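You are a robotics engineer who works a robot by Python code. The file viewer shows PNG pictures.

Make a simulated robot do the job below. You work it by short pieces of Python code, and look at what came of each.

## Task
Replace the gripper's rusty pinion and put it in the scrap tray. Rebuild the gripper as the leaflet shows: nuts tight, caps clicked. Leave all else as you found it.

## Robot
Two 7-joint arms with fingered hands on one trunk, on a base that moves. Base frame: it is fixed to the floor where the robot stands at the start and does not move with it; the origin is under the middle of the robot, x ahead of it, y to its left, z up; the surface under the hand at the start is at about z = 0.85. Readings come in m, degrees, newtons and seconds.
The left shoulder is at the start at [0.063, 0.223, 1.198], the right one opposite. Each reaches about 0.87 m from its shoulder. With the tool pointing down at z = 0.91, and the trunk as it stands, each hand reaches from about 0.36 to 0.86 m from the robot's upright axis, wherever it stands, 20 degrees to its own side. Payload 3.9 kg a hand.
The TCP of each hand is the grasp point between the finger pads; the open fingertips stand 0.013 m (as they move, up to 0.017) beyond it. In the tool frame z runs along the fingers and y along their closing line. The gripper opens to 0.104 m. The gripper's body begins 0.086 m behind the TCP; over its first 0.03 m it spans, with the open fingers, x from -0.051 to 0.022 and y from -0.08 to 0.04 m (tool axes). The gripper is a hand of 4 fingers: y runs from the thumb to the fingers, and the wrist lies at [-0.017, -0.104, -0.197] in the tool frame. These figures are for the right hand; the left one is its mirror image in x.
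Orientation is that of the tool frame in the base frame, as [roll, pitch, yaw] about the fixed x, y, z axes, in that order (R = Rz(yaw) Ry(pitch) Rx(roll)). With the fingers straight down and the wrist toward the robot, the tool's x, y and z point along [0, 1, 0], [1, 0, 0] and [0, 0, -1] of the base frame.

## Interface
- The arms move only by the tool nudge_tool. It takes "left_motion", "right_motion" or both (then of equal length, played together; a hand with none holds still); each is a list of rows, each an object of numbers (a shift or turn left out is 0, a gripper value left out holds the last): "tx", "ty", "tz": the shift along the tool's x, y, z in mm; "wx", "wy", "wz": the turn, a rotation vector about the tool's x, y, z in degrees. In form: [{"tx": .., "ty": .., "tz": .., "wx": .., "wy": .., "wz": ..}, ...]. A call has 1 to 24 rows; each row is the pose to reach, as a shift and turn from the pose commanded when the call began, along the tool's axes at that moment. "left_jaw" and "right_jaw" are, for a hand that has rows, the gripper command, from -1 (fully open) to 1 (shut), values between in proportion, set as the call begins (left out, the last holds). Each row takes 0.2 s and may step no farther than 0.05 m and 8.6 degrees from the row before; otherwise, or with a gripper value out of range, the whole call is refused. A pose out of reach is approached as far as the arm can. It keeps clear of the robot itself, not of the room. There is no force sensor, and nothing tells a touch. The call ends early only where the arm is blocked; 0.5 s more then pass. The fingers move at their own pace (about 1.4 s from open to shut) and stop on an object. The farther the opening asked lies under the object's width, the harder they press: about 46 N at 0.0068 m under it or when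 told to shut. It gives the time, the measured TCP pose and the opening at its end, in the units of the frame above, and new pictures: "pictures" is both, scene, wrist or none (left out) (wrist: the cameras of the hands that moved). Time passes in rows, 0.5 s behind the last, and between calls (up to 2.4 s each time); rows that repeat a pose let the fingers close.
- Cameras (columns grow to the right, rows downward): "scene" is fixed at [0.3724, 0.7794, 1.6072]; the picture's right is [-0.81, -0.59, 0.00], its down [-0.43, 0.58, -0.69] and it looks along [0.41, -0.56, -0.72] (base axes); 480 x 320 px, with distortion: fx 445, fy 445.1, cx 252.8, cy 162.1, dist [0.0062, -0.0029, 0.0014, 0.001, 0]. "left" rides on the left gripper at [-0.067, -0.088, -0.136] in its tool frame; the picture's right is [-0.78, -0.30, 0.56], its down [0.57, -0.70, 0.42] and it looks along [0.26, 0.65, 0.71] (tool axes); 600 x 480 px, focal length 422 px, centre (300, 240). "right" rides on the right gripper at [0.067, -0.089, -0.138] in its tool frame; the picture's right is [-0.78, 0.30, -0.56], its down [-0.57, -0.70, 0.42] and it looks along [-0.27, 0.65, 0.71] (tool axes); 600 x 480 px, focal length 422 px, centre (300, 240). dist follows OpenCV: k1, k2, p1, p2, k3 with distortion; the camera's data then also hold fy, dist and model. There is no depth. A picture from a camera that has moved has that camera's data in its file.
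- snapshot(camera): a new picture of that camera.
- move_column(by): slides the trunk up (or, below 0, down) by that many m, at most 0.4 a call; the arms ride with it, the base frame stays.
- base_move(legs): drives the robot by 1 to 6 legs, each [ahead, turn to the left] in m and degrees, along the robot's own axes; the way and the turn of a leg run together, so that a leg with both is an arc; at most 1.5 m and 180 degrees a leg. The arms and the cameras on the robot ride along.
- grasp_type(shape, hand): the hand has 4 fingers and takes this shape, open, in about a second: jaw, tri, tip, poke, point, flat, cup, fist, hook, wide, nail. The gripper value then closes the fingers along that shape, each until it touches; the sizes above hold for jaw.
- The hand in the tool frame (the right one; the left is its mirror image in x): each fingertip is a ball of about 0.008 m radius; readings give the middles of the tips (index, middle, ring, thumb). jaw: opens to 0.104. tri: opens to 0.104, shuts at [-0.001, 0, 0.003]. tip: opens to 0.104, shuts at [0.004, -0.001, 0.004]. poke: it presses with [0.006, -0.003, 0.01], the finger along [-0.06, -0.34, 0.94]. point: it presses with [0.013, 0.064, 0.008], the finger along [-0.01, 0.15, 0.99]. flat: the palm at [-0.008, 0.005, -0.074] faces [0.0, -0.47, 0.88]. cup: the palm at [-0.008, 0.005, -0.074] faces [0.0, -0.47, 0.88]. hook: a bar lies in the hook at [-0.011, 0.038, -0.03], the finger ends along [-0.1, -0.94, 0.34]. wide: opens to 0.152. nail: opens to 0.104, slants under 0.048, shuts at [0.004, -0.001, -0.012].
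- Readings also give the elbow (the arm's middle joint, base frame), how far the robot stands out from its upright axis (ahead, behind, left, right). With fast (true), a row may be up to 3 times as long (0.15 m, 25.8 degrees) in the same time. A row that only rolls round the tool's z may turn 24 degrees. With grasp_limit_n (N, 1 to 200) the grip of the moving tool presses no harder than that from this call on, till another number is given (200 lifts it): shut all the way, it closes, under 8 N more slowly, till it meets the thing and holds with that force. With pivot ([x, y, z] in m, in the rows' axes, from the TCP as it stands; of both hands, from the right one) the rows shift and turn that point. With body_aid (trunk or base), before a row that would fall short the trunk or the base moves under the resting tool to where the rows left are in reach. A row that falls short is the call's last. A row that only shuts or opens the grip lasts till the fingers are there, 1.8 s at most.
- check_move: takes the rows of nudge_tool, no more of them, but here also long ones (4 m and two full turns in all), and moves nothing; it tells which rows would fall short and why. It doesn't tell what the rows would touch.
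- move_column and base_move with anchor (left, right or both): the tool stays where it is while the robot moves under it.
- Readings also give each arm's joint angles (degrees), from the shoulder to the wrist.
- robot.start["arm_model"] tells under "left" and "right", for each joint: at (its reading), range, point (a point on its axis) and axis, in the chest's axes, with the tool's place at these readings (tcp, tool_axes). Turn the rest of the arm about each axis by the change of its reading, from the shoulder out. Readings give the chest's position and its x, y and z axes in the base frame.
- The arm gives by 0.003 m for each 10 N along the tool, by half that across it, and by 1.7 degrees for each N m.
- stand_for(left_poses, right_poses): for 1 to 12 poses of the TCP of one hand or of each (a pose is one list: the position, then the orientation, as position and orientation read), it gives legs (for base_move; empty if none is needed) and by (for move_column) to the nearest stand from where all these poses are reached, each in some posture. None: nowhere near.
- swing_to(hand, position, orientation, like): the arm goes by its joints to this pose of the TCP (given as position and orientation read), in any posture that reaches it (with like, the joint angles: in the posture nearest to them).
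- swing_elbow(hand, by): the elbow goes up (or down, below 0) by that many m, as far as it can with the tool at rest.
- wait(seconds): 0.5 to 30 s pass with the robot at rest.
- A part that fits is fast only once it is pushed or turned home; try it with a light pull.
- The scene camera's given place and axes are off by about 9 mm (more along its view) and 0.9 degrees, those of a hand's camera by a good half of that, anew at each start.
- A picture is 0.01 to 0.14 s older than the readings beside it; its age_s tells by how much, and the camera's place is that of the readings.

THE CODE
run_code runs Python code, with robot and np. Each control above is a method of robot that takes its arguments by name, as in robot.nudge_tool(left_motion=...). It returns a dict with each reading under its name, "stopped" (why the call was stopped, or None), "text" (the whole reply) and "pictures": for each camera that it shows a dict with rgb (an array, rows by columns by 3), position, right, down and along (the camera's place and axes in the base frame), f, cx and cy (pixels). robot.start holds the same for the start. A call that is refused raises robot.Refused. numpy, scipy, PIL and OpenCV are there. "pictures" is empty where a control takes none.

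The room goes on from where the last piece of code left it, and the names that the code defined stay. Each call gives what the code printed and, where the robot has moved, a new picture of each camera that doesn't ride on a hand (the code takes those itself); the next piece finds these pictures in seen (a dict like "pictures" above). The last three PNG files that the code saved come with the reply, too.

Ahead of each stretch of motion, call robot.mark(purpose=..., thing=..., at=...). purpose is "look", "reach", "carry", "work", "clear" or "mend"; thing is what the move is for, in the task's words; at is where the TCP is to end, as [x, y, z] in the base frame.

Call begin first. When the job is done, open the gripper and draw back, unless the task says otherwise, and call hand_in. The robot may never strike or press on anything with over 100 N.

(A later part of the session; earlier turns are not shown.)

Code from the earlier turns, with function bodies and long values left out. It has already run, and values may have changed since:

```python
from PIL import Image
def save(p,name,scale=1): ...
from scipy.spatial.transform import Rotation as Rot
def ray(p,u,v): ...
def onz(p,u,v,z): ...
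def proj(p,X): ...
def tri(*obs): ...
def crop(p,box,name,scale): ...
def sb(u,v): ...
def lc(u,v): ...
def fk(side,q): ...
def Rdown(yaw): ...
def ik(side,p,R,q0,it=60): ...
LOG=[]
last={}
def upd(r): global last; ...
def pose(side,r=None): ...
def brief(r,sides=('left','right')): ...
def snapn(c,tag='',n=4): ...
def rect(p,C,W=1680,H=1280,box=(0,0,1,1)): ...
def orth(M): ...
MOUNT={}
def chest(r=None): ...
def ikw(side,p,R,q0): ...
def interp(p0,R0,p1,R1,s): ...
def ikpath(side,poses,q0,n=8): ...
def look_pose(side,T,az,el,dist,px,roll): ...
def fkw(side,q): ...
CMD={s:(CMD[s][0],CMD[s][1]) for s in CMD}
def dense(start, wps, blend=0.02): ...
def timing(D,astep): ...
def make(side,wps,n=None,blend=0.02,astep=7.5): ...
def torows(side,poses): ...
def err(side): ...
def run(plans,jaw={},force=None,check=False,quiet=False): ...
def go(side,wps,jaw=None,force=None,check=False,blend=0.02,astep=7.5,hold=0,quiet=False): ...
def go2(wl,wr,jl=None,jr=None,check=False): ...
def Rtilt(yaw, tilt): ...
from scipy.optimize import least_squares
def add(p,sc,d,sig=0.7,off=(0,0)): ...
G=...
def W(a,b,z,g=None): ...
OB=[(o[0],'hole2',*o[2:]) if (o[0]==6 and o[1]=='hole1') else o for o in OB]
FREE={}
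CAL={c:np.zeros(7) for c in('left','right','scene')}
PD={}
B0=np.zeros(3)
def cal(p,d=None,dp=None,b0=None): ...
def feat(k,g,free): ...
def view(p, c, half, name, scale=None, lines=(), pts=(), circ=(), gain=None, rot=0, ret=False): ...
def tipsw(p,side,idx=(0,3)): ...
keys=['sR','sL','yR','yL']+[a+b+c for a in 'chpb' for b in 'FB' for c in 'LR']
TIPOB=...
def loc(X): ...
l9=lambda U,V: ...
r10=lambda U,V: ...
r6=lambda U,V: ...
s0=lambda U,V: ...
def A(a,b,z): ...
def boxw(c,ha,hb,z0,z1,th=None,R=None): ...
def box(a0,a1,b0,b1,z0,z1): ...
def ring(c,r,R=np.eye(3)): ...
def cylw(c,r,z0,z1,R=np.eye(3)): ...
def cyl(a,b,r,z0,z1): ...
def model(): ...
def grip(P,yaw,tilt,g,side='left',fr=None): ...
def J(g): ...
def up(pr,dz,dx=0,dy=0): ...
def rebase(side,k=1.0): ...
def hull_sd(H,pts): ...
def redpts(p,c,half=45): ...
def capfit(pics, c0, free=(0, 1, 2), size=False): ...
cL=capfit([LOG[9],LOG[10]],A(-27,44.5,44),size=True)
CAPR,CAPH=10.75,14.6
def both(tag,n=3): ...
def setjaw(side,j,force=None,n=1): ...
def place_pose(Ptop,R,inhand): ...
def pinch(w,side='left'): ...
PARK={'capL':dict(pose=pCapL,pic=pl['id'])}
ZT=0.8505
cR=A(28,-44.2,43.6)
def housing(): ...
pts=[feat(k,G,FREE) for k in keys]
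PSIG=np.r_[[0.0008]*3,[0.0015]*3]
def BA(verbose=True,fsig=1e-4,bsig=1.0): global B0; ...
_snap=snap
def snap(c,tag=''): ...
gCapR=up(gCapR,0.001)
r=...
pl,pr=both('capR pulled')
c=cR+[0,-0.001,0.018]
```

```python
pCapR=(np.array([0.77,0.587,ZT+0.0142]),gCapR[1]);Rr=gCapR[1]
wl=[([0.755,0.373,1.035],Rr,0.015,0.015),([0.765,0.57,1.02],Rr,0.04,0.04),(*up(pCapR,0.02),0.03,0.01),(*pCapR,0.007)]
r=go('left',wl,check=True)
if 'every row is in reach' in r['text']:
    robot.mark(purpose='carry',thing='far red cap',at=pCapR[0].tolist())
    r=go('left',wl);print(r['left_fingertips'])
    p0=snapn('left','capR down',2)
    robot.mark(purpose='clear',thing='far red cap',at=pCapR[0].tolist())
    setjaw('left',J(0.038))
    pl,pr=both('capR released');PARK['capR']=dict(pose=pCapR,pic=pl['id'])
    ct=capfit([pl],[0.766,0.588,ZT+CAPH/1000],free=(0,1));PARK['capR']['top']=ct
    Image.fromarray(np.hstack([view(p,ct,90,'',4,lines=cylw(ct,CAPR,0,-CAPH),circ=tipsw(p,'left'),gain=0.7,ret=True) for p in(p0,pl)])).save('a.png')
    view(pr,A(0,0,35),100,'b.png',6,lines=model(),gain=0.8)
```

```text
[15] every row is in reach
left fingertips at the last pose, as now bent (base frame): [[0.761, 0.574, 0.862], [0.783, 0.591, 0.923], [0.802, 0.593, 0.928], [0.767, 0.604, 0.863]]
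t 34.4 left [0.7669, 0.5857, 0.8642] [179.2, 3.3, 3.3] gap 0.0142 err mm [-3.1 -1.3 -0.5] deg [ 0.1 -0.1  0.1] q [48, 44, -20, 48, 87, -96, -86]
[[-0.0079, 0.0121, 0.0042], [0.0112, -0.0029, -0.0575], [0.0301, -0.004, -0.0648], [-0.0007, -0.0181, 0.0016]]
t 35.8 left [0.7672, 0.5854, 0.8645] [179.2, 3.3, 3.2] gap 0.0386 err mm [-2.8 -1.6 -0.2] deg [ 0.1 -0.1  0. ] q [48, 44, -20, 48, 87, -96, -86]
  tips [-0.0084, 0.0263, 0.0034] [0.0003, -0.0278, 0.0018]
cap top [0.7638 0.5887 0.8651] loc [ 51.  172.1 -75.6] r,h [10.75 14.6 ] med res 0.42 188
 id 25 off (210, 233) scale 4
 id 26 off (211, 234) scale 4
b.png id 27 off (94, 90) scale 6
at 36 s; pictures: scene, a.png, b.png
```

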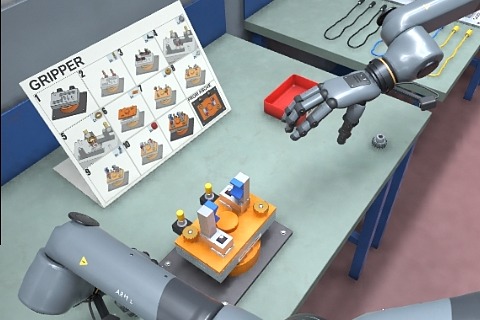

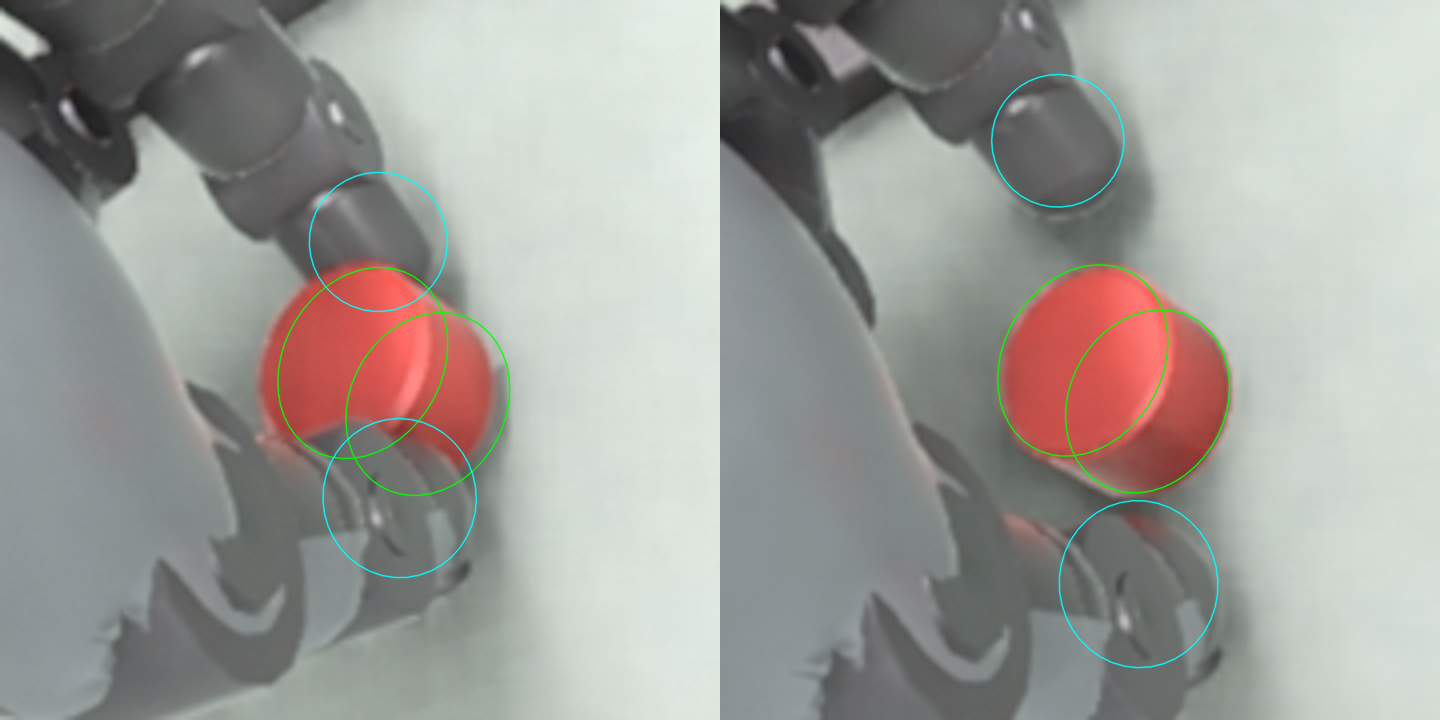

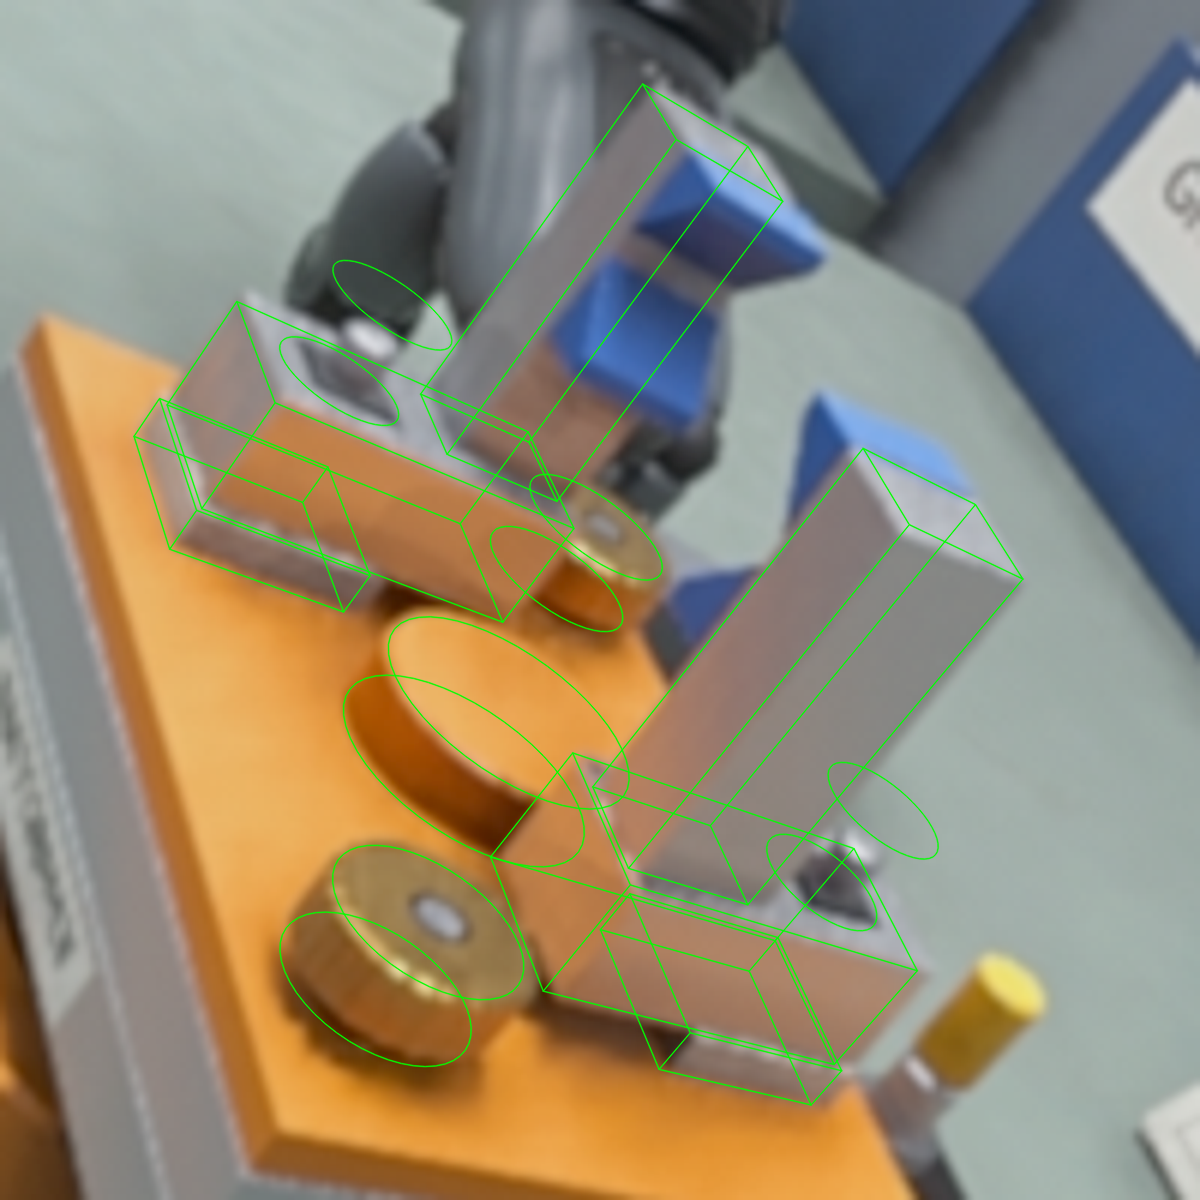

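```python
def both(tag,n=3):
    a,b=snapn('left',tag,n),snapn('right',tag,n)
    if np.linalg.norm(b['position']-LOG[10]['position'])<0.002: PD[b['id']]=PD[10]
    return a,b
print(last['chest position'],last['robot x, y, heading'])
rebase('left',0.8)
def finger_model(c,th,R=None):
    # c: centre of the square hole at the foot's underside; th: direction (deg) from hole to upright
    R=Rot.from_euler('z',th,degrees=True).as_matrix() if R is None else R;o=lambda a,b:np.array(c)+R@[a/1000,b/1000,0]
    return boxw(o(12.5,0),25.5,13,0,20,R=R)+boxw(o(27.3,1.5),10,8,20,80,R=R)+boxw(o(0,0),7.6,7.6,20,20,R=R)
gFL=grip(A(0.8,46.3,78),90+G['th'],0,0.020);print(gFL[0],Rot.from_matrix(gFL[1]).as_euler('xyz',degrees=True))
R0=CMD['left'][1];Ri=lambda s:interp(*CMD['left'],*gFL,s)[1]
wl=[(CMD['left'][0]+[0,0,0.035],Ri(0.04),0.025,0.015),([0.735,0.56,1.04],Ri(0.65),0.04,0.05),(*up(gFL,0.036),0.03,0.02),(*gFL,0.012)]
r=go('left',wl,check=True)
if 'every row is in reach' in r['text']:
    robot.mark(purpose='reach',thing='near gripper finger',at=gFL[0].tolist())
    go('left',wl)
    pl,pr=both('fingL open');print([t[0] for t in tipsw(pl,'left')],A(0.8,46.3,78))
    m=finger_model(A(-26.5,44.8,8),G['th'])+housing()
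    view(pl,(380,290),(190,190),'a.png',3,lines=m,circ=tipsw(pl,'left'),gain=0.8,pts=[feat(k,G,FREE) for k in keys])
    view(pr,A(0,45,60),90,'b.png',6,lines=m,circ=tipsw(pr,'left'),gain=0.8)
```

```text
[0.1561, 0.2151, 1.1985] [0.1599, 0.2161, 0.6]
[0.713  0.4672 1.0219] [178.2348   0.4916 104.9383]
[18] every row is in reach
left fingertips at the last pose, as now bent (base frame): [[0.741, 0.466, 1.02], [0.707, 0.477, 1.07], [0.698, 0.495, 1.077], [0.687, 0.46, 1.02]]
t 39.9 left [0.715, 0.4687, 1.0222] [178.3, 0.4, 104.9] gap 0.039 err mm [2.  1.5 0.3] deg [ 0.1  0.1 -0. ] q [28, 60, -25, 127, 36, -92, 63]
[array([0.7427, 0.4674, 1.0196]), array([0.6881, 0.4618, 1.0196])] [0.7123 0.4634 1.0187]
a.png id 28 off (190, 100) scale 3
b.png id 29 off (106, 49) scale 6
at 40 s; pictures: scene, a.png, b.png
```

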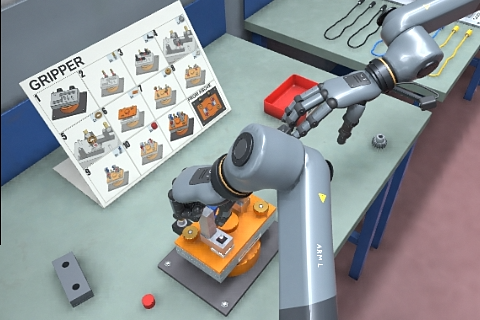

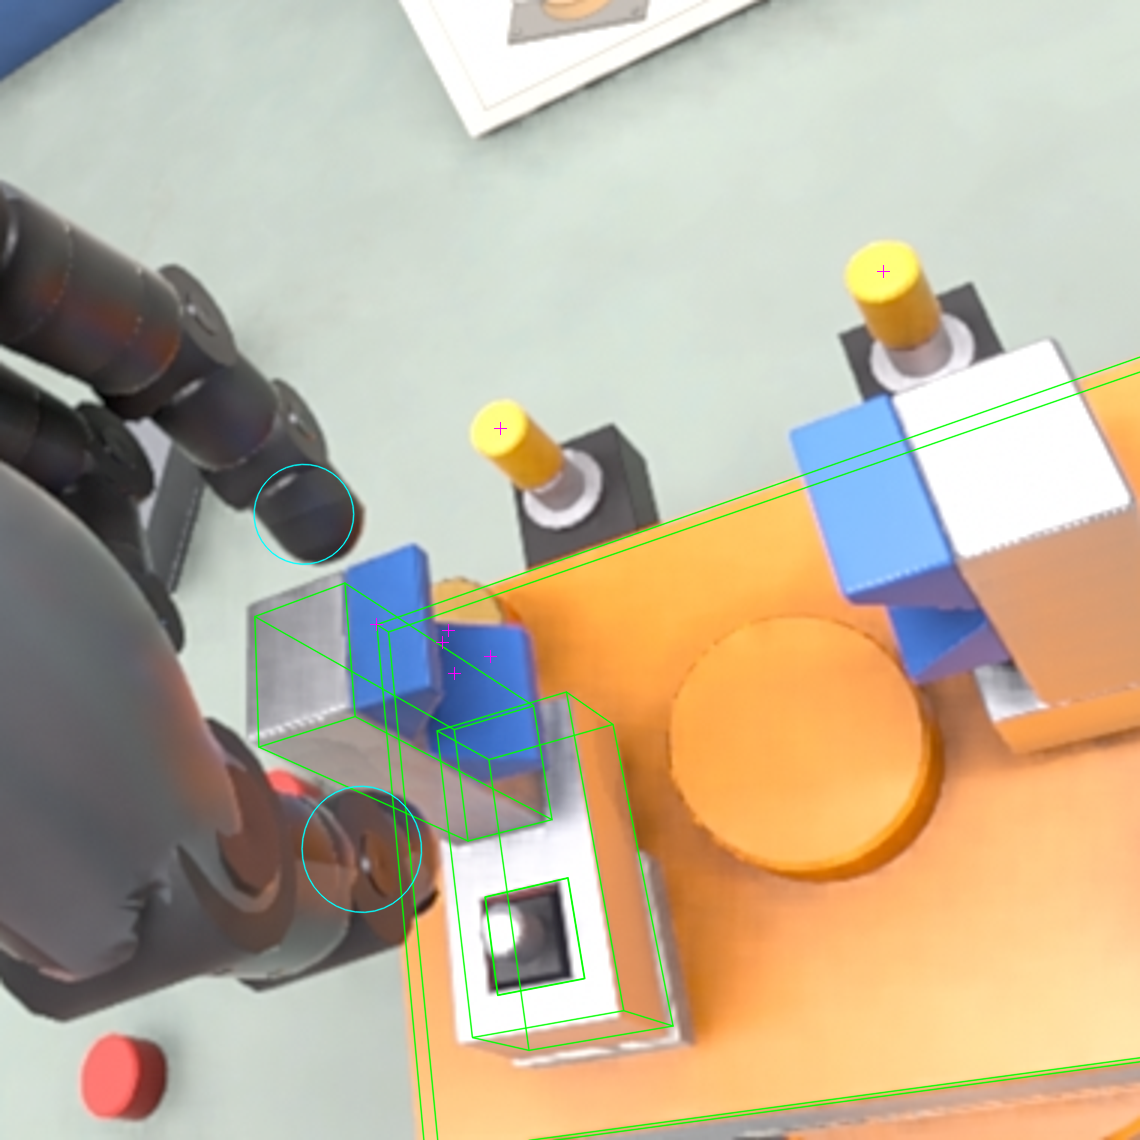

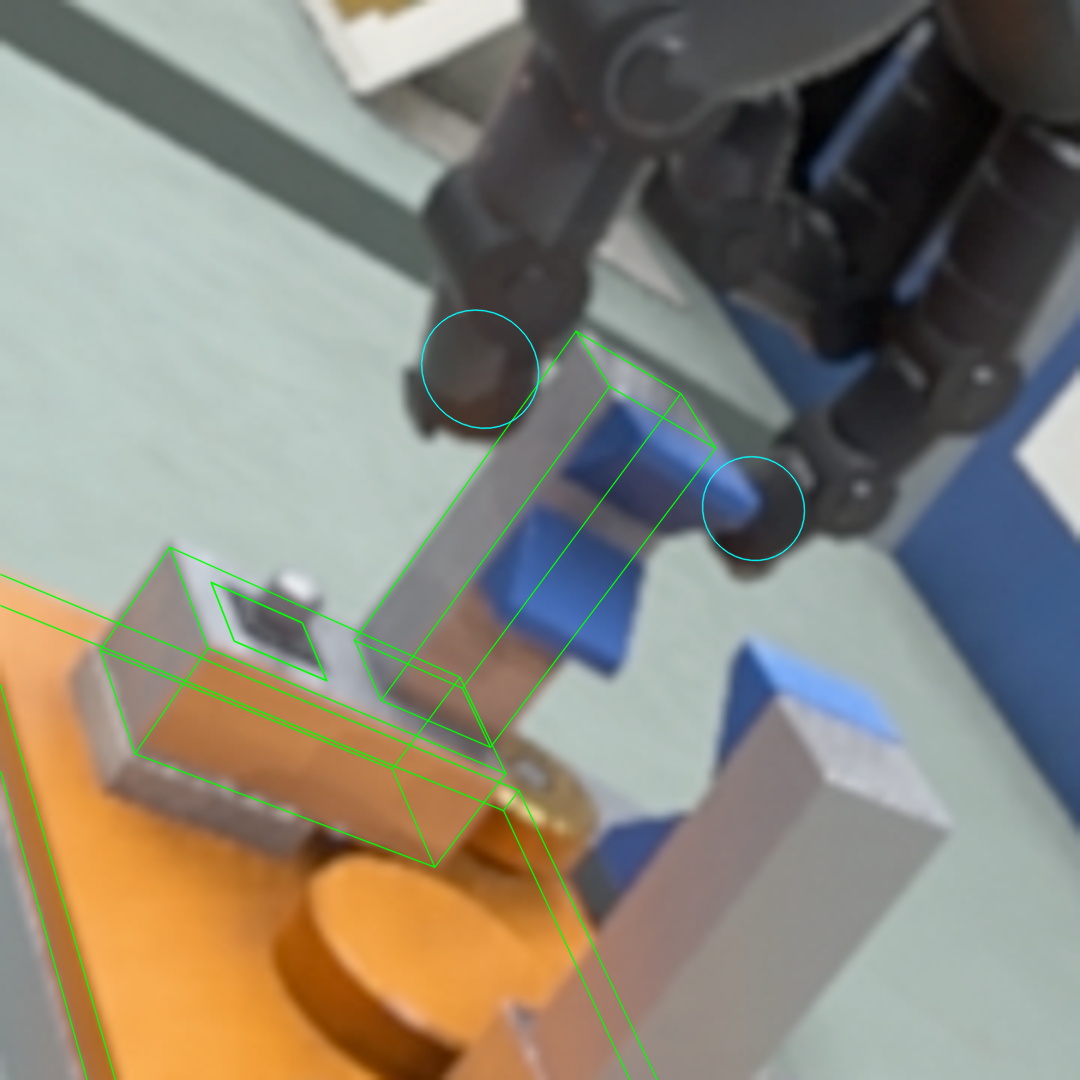

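```python
rebase('left',0.8)
gFL=grip(A(1.3,47,78),90+G['th']-1,0,0.020)
robot.mark(purpose='work',thing='near gripper finger',at=up(gFL,0.034)[0].tolist())
r=go('left',[(*gFL,0.003)],jaw=1,force=20,hold=4);print(r['left_fingertips'])
pc=snapn('left','fingL closed',2)
if 0.009<r['left_finger_gap']<0.021:
    r=go('left',[(*up(gFL,0.034),0.006)]);print(r['left_fingertips'])
pl,pr=both('fingL lifted')
m=finger_model(A(-26.3,45.5,8+34),G['th'])
Image.fromarray(np.hstack([view(pc,(350,350),(90,120),'',4,lines=finger_model(A(-26.3,45.5,8),G['th']),gain=0.8,ret=True),view(pl,(350,350),(90,120),'',4,lines=m,gain=0.8,ret=True)])).save('a.png')
view(pr,A(0,45,70),100,'b.png',5,lines=m,circ=tipsw(pr,'left'),gain=0.8)
```

```text
t 41.3 left [0.7113, 0.4668, 1.0217] [178.2, 0.4, 104.0] gap 0.0165 err mm [-2.3 -1.1 -0.2] deg [ 0.1 -0.   0.1] q [28, 60, -25, 128, 37, -92, 63]
[[-0.0082, 0.013, 0.0038], [0.0111, -0.0034, -0.0491], [0.0305, -0.0069, -0.0567], [0.0014, -0.0185, 0.0028]]
t 43.1 left [0.7127, 0.4666, 1.0564] [178.2, 0.4, 104.0] gap 0.0132 err mm [-0.9 -1.3  0.5] deg [ 0.1 -0.   0.1] q [32, 60, -22, 128, 41, -96, 62]
[[-0.008, 0.012, 0.0045], [0.0117, -0.0018, -0.0571], [0.0287, -0.0042, -0.0643], [0.0025, -0.0179, 0.003]]
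 id 30 off (260, 230) scale 4
 id 31 off (260, 230) scale 4
b.png id 32 off (102, 30) scale 5
at 43 s; pictures: scene, a.png, b.png
```

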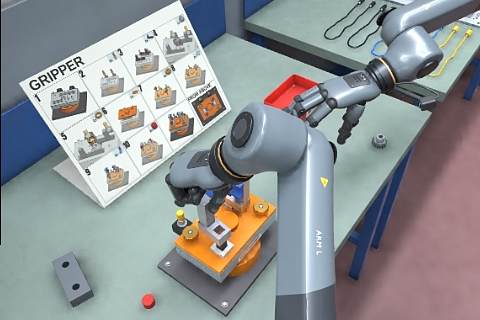

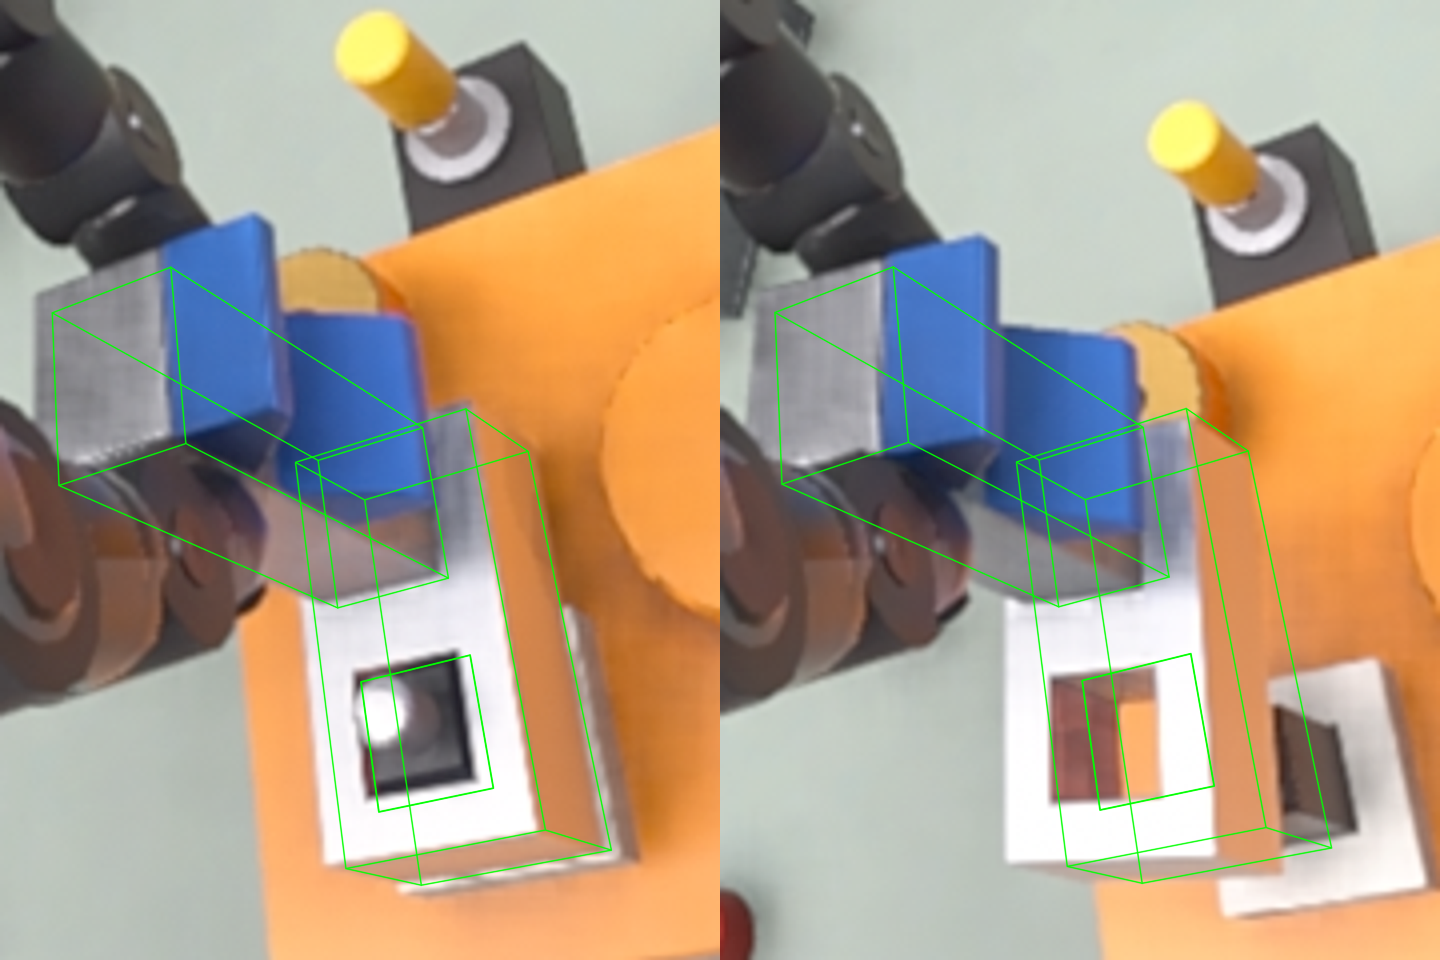

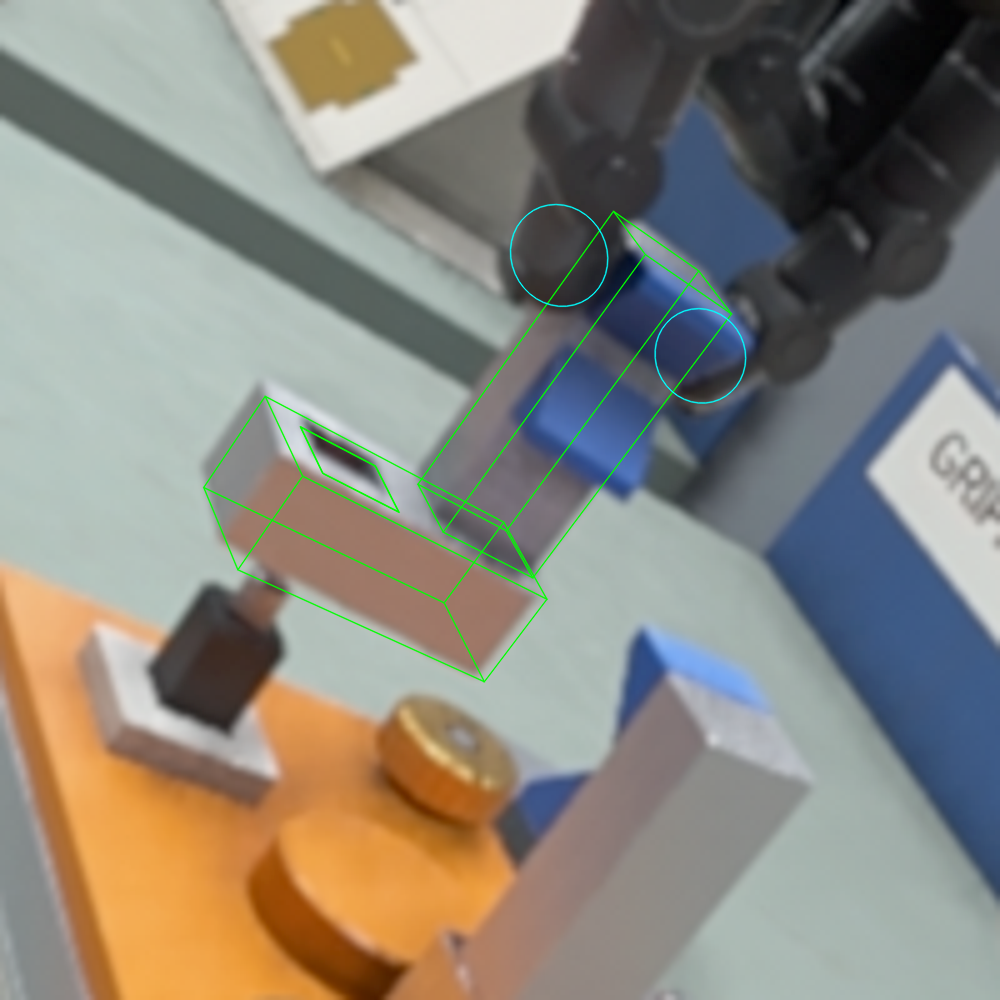

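```python
Rr=gFL[1]
pFL=(np.array([0.782,0.725,ZT+0.0727]),Rr)
wl=[([0.72,0.50,1.068],Rr,0.02,0.02),([0.775,0.70,1.01],Rr,0.04,0.04),(*up(pFL,0.016),0.025,0.008),(*pFL,0.006)]
r=go('left',wl,check=True)
if 'every row is in reach' in r['text']:
    robot.mark(purpose='carry',thing='near gripper finger',at=pFL[0].tolist())
    r=go('left',wl);print(r['left_fingertips'])
    p0=snapn('left','fingL down',2)
    robot.mark(purpose='clear',thing='near gripper finger',at=pFL[0].tolist())
    setjaw('left',J(0.040))
    pl,pr=both('fingL released');PARK['fingL']=dict(pose=pFL,pic=pl['id'])
    m=finger_model([0.754,0.724,ZT],-8)
    Image.fromarray(np.hstack([view(p,(350,350),(90,120),'',4,lines=m,gain=0.8,ret=True) for p in(p0,pl)])).save('a.png')
    view(pr,A(0,0,35),100,'b.png',6,lines=finger_model(A(27.5,-44.5,8),180+G['th'])+box(-41,-13,31.5,59.5,0,8)+box(-33.2,-20.8,39.3,51.7,8,27)+cyl(-27,45.5,4,27,36),gain=0.8)
```

```text
[14] every row is in reach
left fingertips at the last pose, as now bent (base frame): [[0.795, 0.719, 0.92], [0.775, 0.734, 0.981], [0.768, 0.752, 0.987], [0.763, 0.723, 0.92]]
t 46.3 left [0.7818, 0.7249, 0.9228] [178.2, 0.4, 104.0] gap 0.0137 err mm [-0.2 -0.1 -0.4] deg [ 0.1 -0.   0.1] q [19, 62, -12, 88, 47, -61, 27]
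[[-0.008, 0.012, 0.0045], [0.0117, -0.0018, -0.0571], [0.0287, -0.0042, -0.0643], [-0.001, -0.0199, 0.003]]
t 47.7 left [0.7822, 0.7246, 0.9234] [178.2, 0.4, 104.0] gap 0.0389 err mm [ 0.2 -0.4  0.2] deg [ 0.1 -0.   0.1] q [19, 62, -12, 88, 47, -61, 27]
  tips [-0.0087, 0.0273, 0.0044] [0.0002, -0.0282, 0.0027]
 id 33 off (260, 230) scale 4
 id 34 off (260, 230) scale 4
b.png id 35 off (95, 89) scale 6
at 48 s; pictures: scene, a.png, b.png
```

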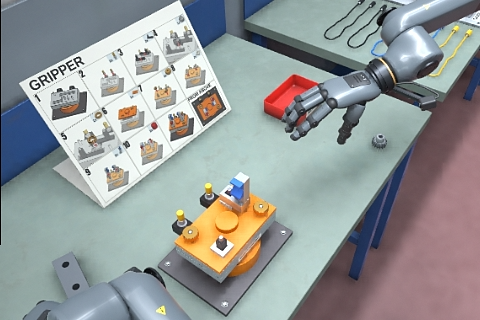

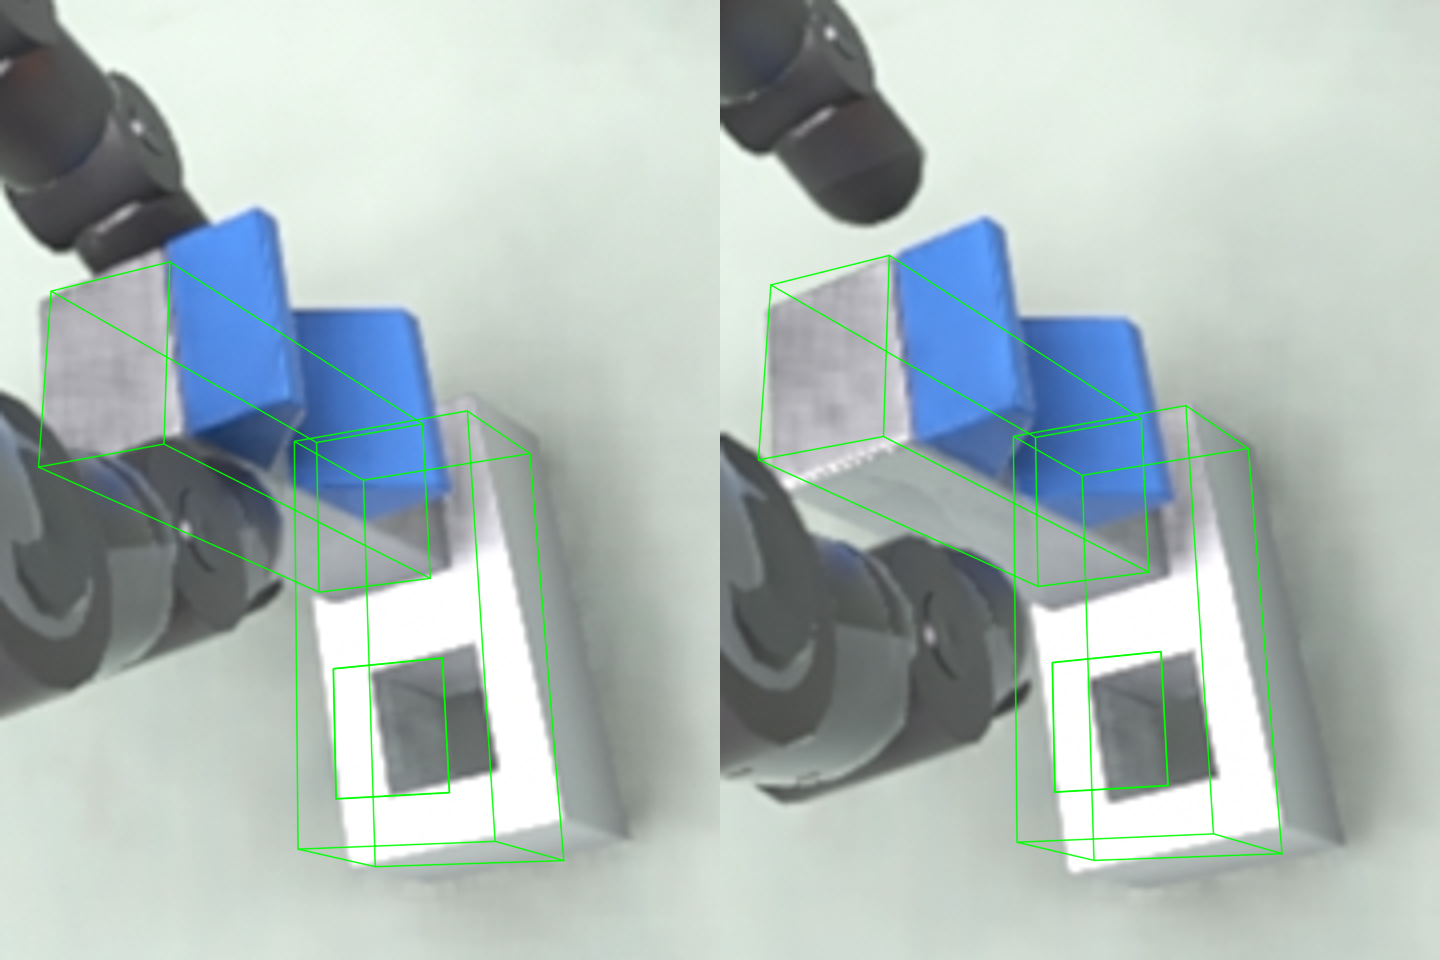

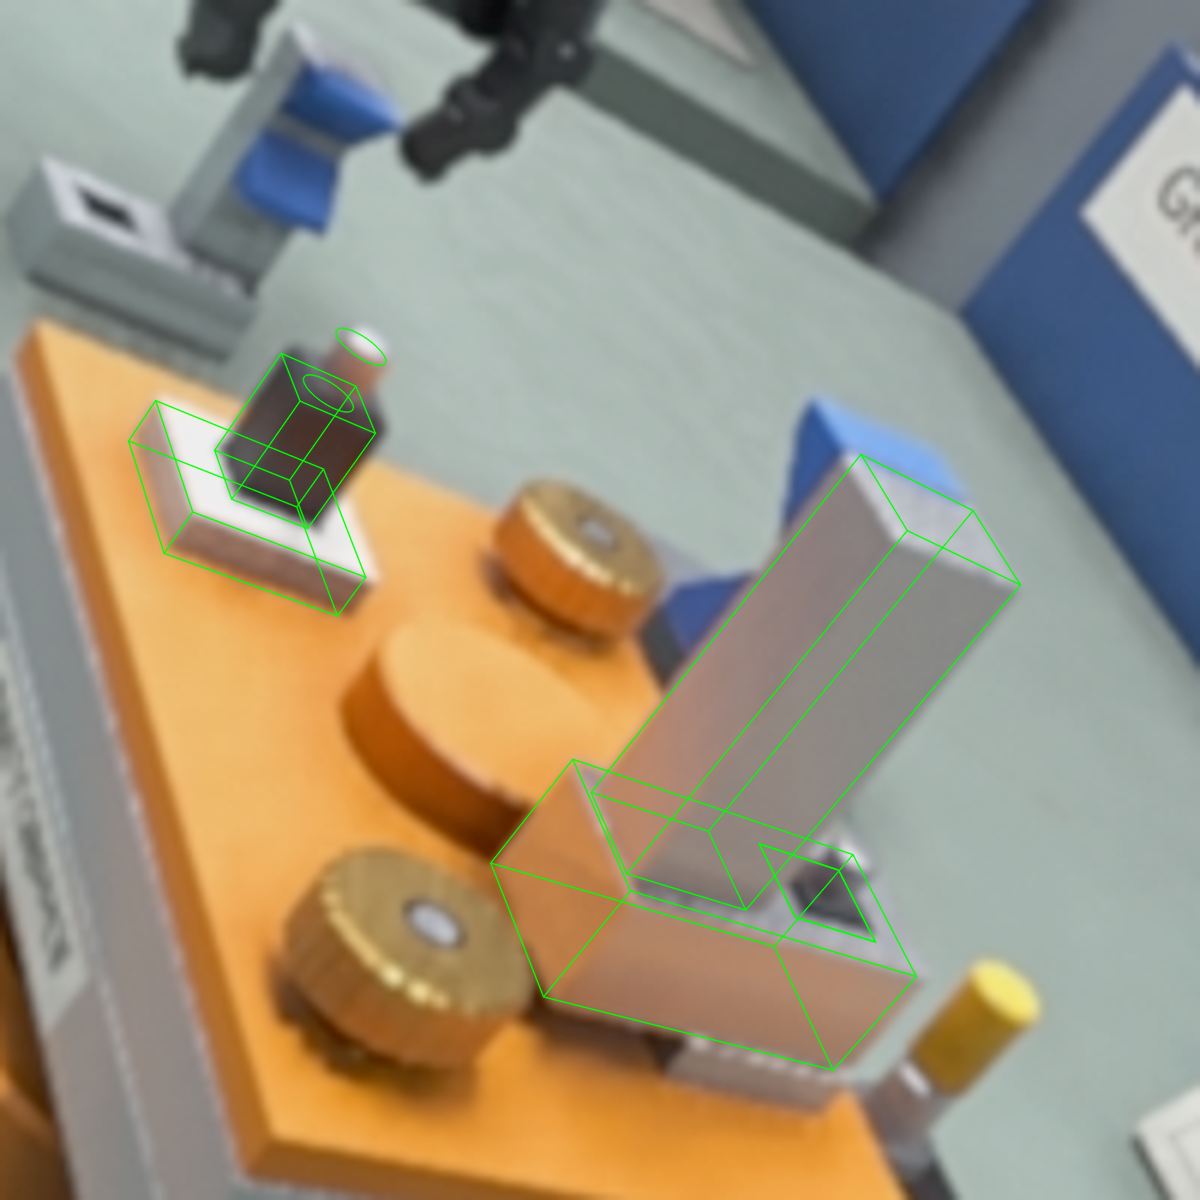

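```python
gFR=grip(A(-0.5,-46.3,78),90+G['th'],0,0.020);print(gFR[0])
wl=[(*up(CMD['left'],0.04),0.02,0.015),([0.755,0.62,1.04],gFR[1],0.04,0.05),(*up(gFR,0.042,0,0.03),0.04,0.025),(*up(gFR,0.02),0.02,0.005),(*gFR,0.012)]
r=go('left',wl,check=True)
if 'every row is in reach' in r['text']:
    robot.mark(purpose='reach',thing='far gripper finger',at=gFR[0].tolist())
    go('left',wl)
    pl,pr=both('fingR open');print([t[0] for t in tipsw(pl,'left')],A(-0.5,-46.3,78))
    m=finger_model(A(27.5,-44.5,8),180+G['th'])+housing()
    view(pl,(380,290),(190,190),'a.png',3,lines=m,circ=tipsw(pl,'left'),gain=0.8,pts=[feat(k,G,FREE) for k in keys])
    view(pr,A(0,-45,60),100,'b.png',5,lines=m,circ=tipsw(pr,'left'),gain=0.8)
```

```text
[0.7107 0.3746 1.0219]
[15] every row is in reach
left fingertips at the last pose, as now bent (base frame): [[0.739, 0.372, 1.018], [0.702, 0.383, 1.069], [0.694, 0.401, 1.077], [0.682, 0.366, 1.019]]
t 51.2 left [0.7094, 0.3734, 1.0212] [178.3, 0.6, 104.7] gap 0.0387 err mm [-1.3 -1.2 -0.7] deg [-0.1  0.  -0.2] q [40, 49, -38, 126, 31, -101, 72]
[array([0.7381, 0.3719, 1.0177]), array([0.6822, 0.3664, 1.0177])] [0.71   0.3709 1.0187]
a.png id 36 off (190, 100) scale 3
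b.png id 37 off (129, 101) scale 5
at 51 s; pictures: scene, a.png, b.png
```

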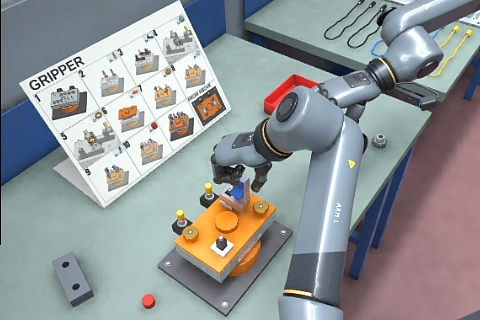

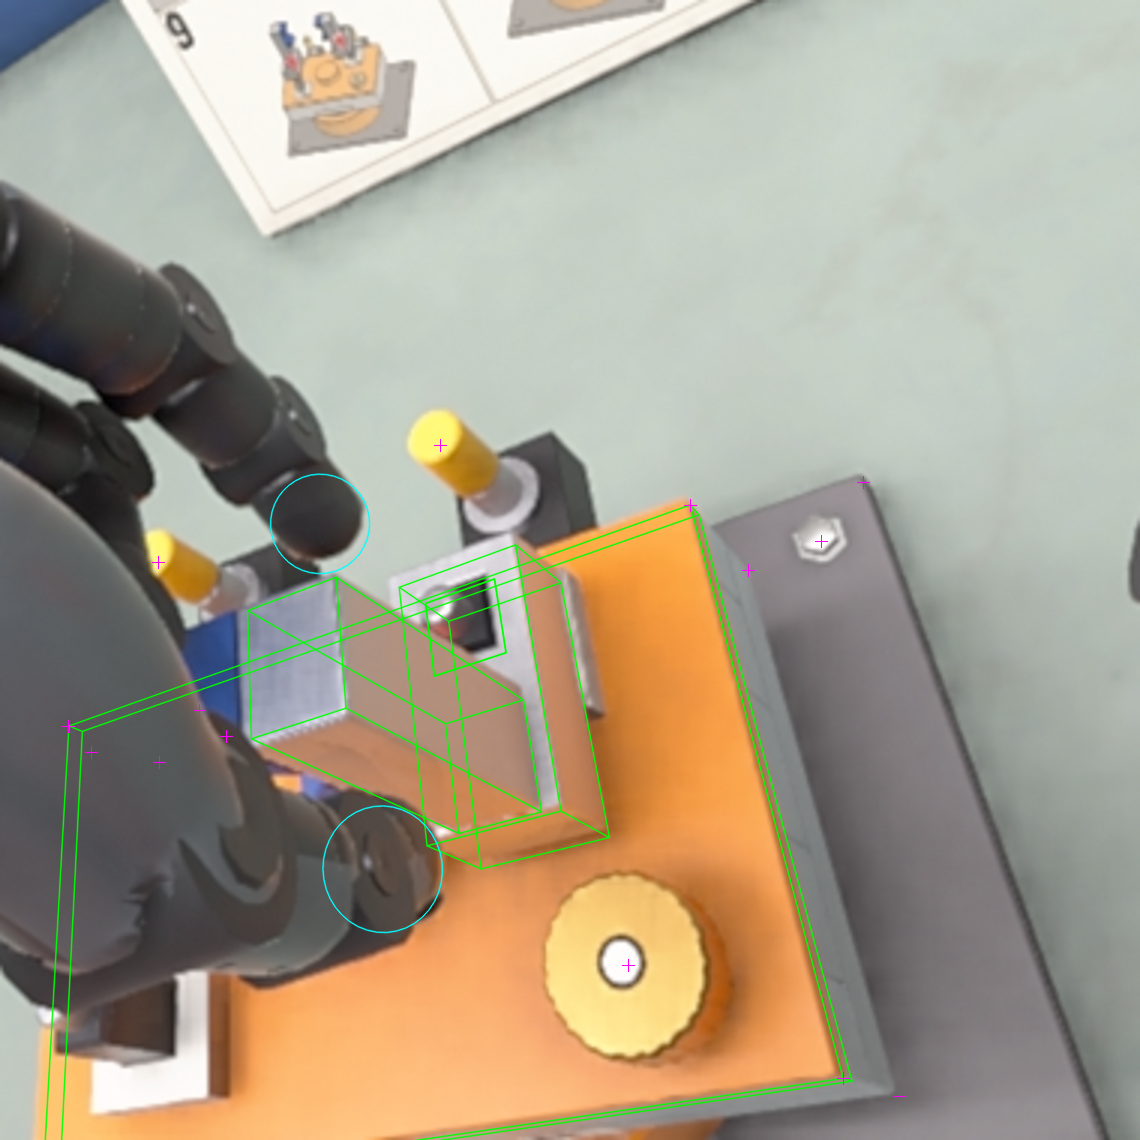

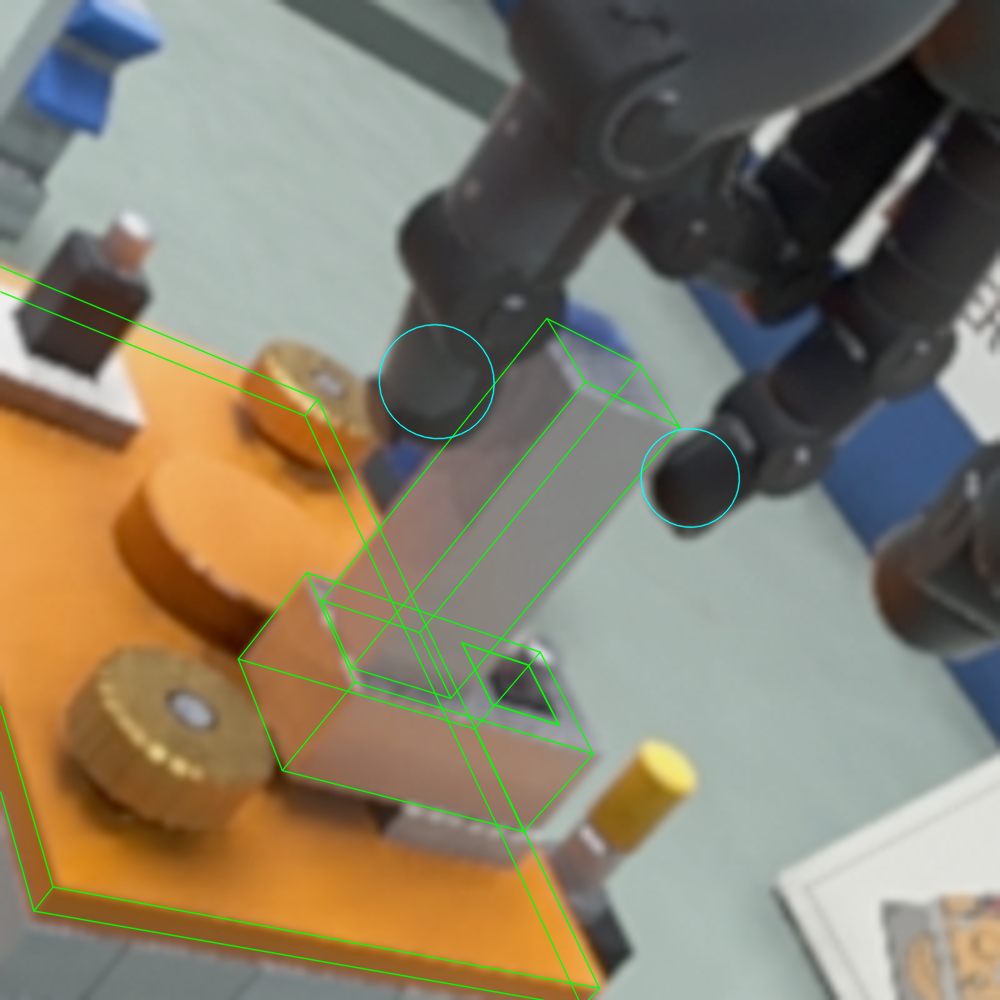

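```python
robot.mark(purpose='work',thing='far gripper finger',at=up(gFR,0.034)[0].tolist())
r=setjaw('left',1,20)
if 0.009<r['left_finger_gap']<0.021:
    r=go('left',[(*up(gFR,0.034),0.006)]);print(r['left_fingertips'])
pl,pr=both('fingR lifted')
m=finger_model(A(27.5,-44.5,8+34),180+G['th'])
view(pl,(350,310),(110,130),'a.png',4,lines=m,gain=0.8)
view(pr,A(0,-45,60),110,'b.png',5,lines=m,circ=tipsw(pr,'left'),gain=0.8)
```

```text
t 52.9 left [0.7095, 0.3735, 1.0208] [178.3, 0.5, 104.8] gap 0.0144 err mm [-1.2 -1.1 -1.1] deg [-0.   0.1 -0.1] q [40, 49, -38, 126, 31, -101, 72]
  tips [-0.0078, 0.0122, 0.0037] [0.0016, -0.0177, 0.0019]
t 54.8 left [0.7097, 0.3746, 1.0552] [178.3, 0.5, 104.7] gap 0.0124 err mm [-1.  -0.  -0.7] deg [-0.   0.1 -0.2] q [43, 49, -35, 127, 34, -105, 71]
[[-0.0078, 0.0122, 0.0037], [0.011, -0.0016, -0.0569], [0.0298, -0.0038, -0.0643], [0.0017, -0.0189, 0.003]]
a.png id 38 off (240, 180) scale 4
b.png id 39 off (119, 91) scale 5
at 55 s; pictures: scene, a.png, b.png
```

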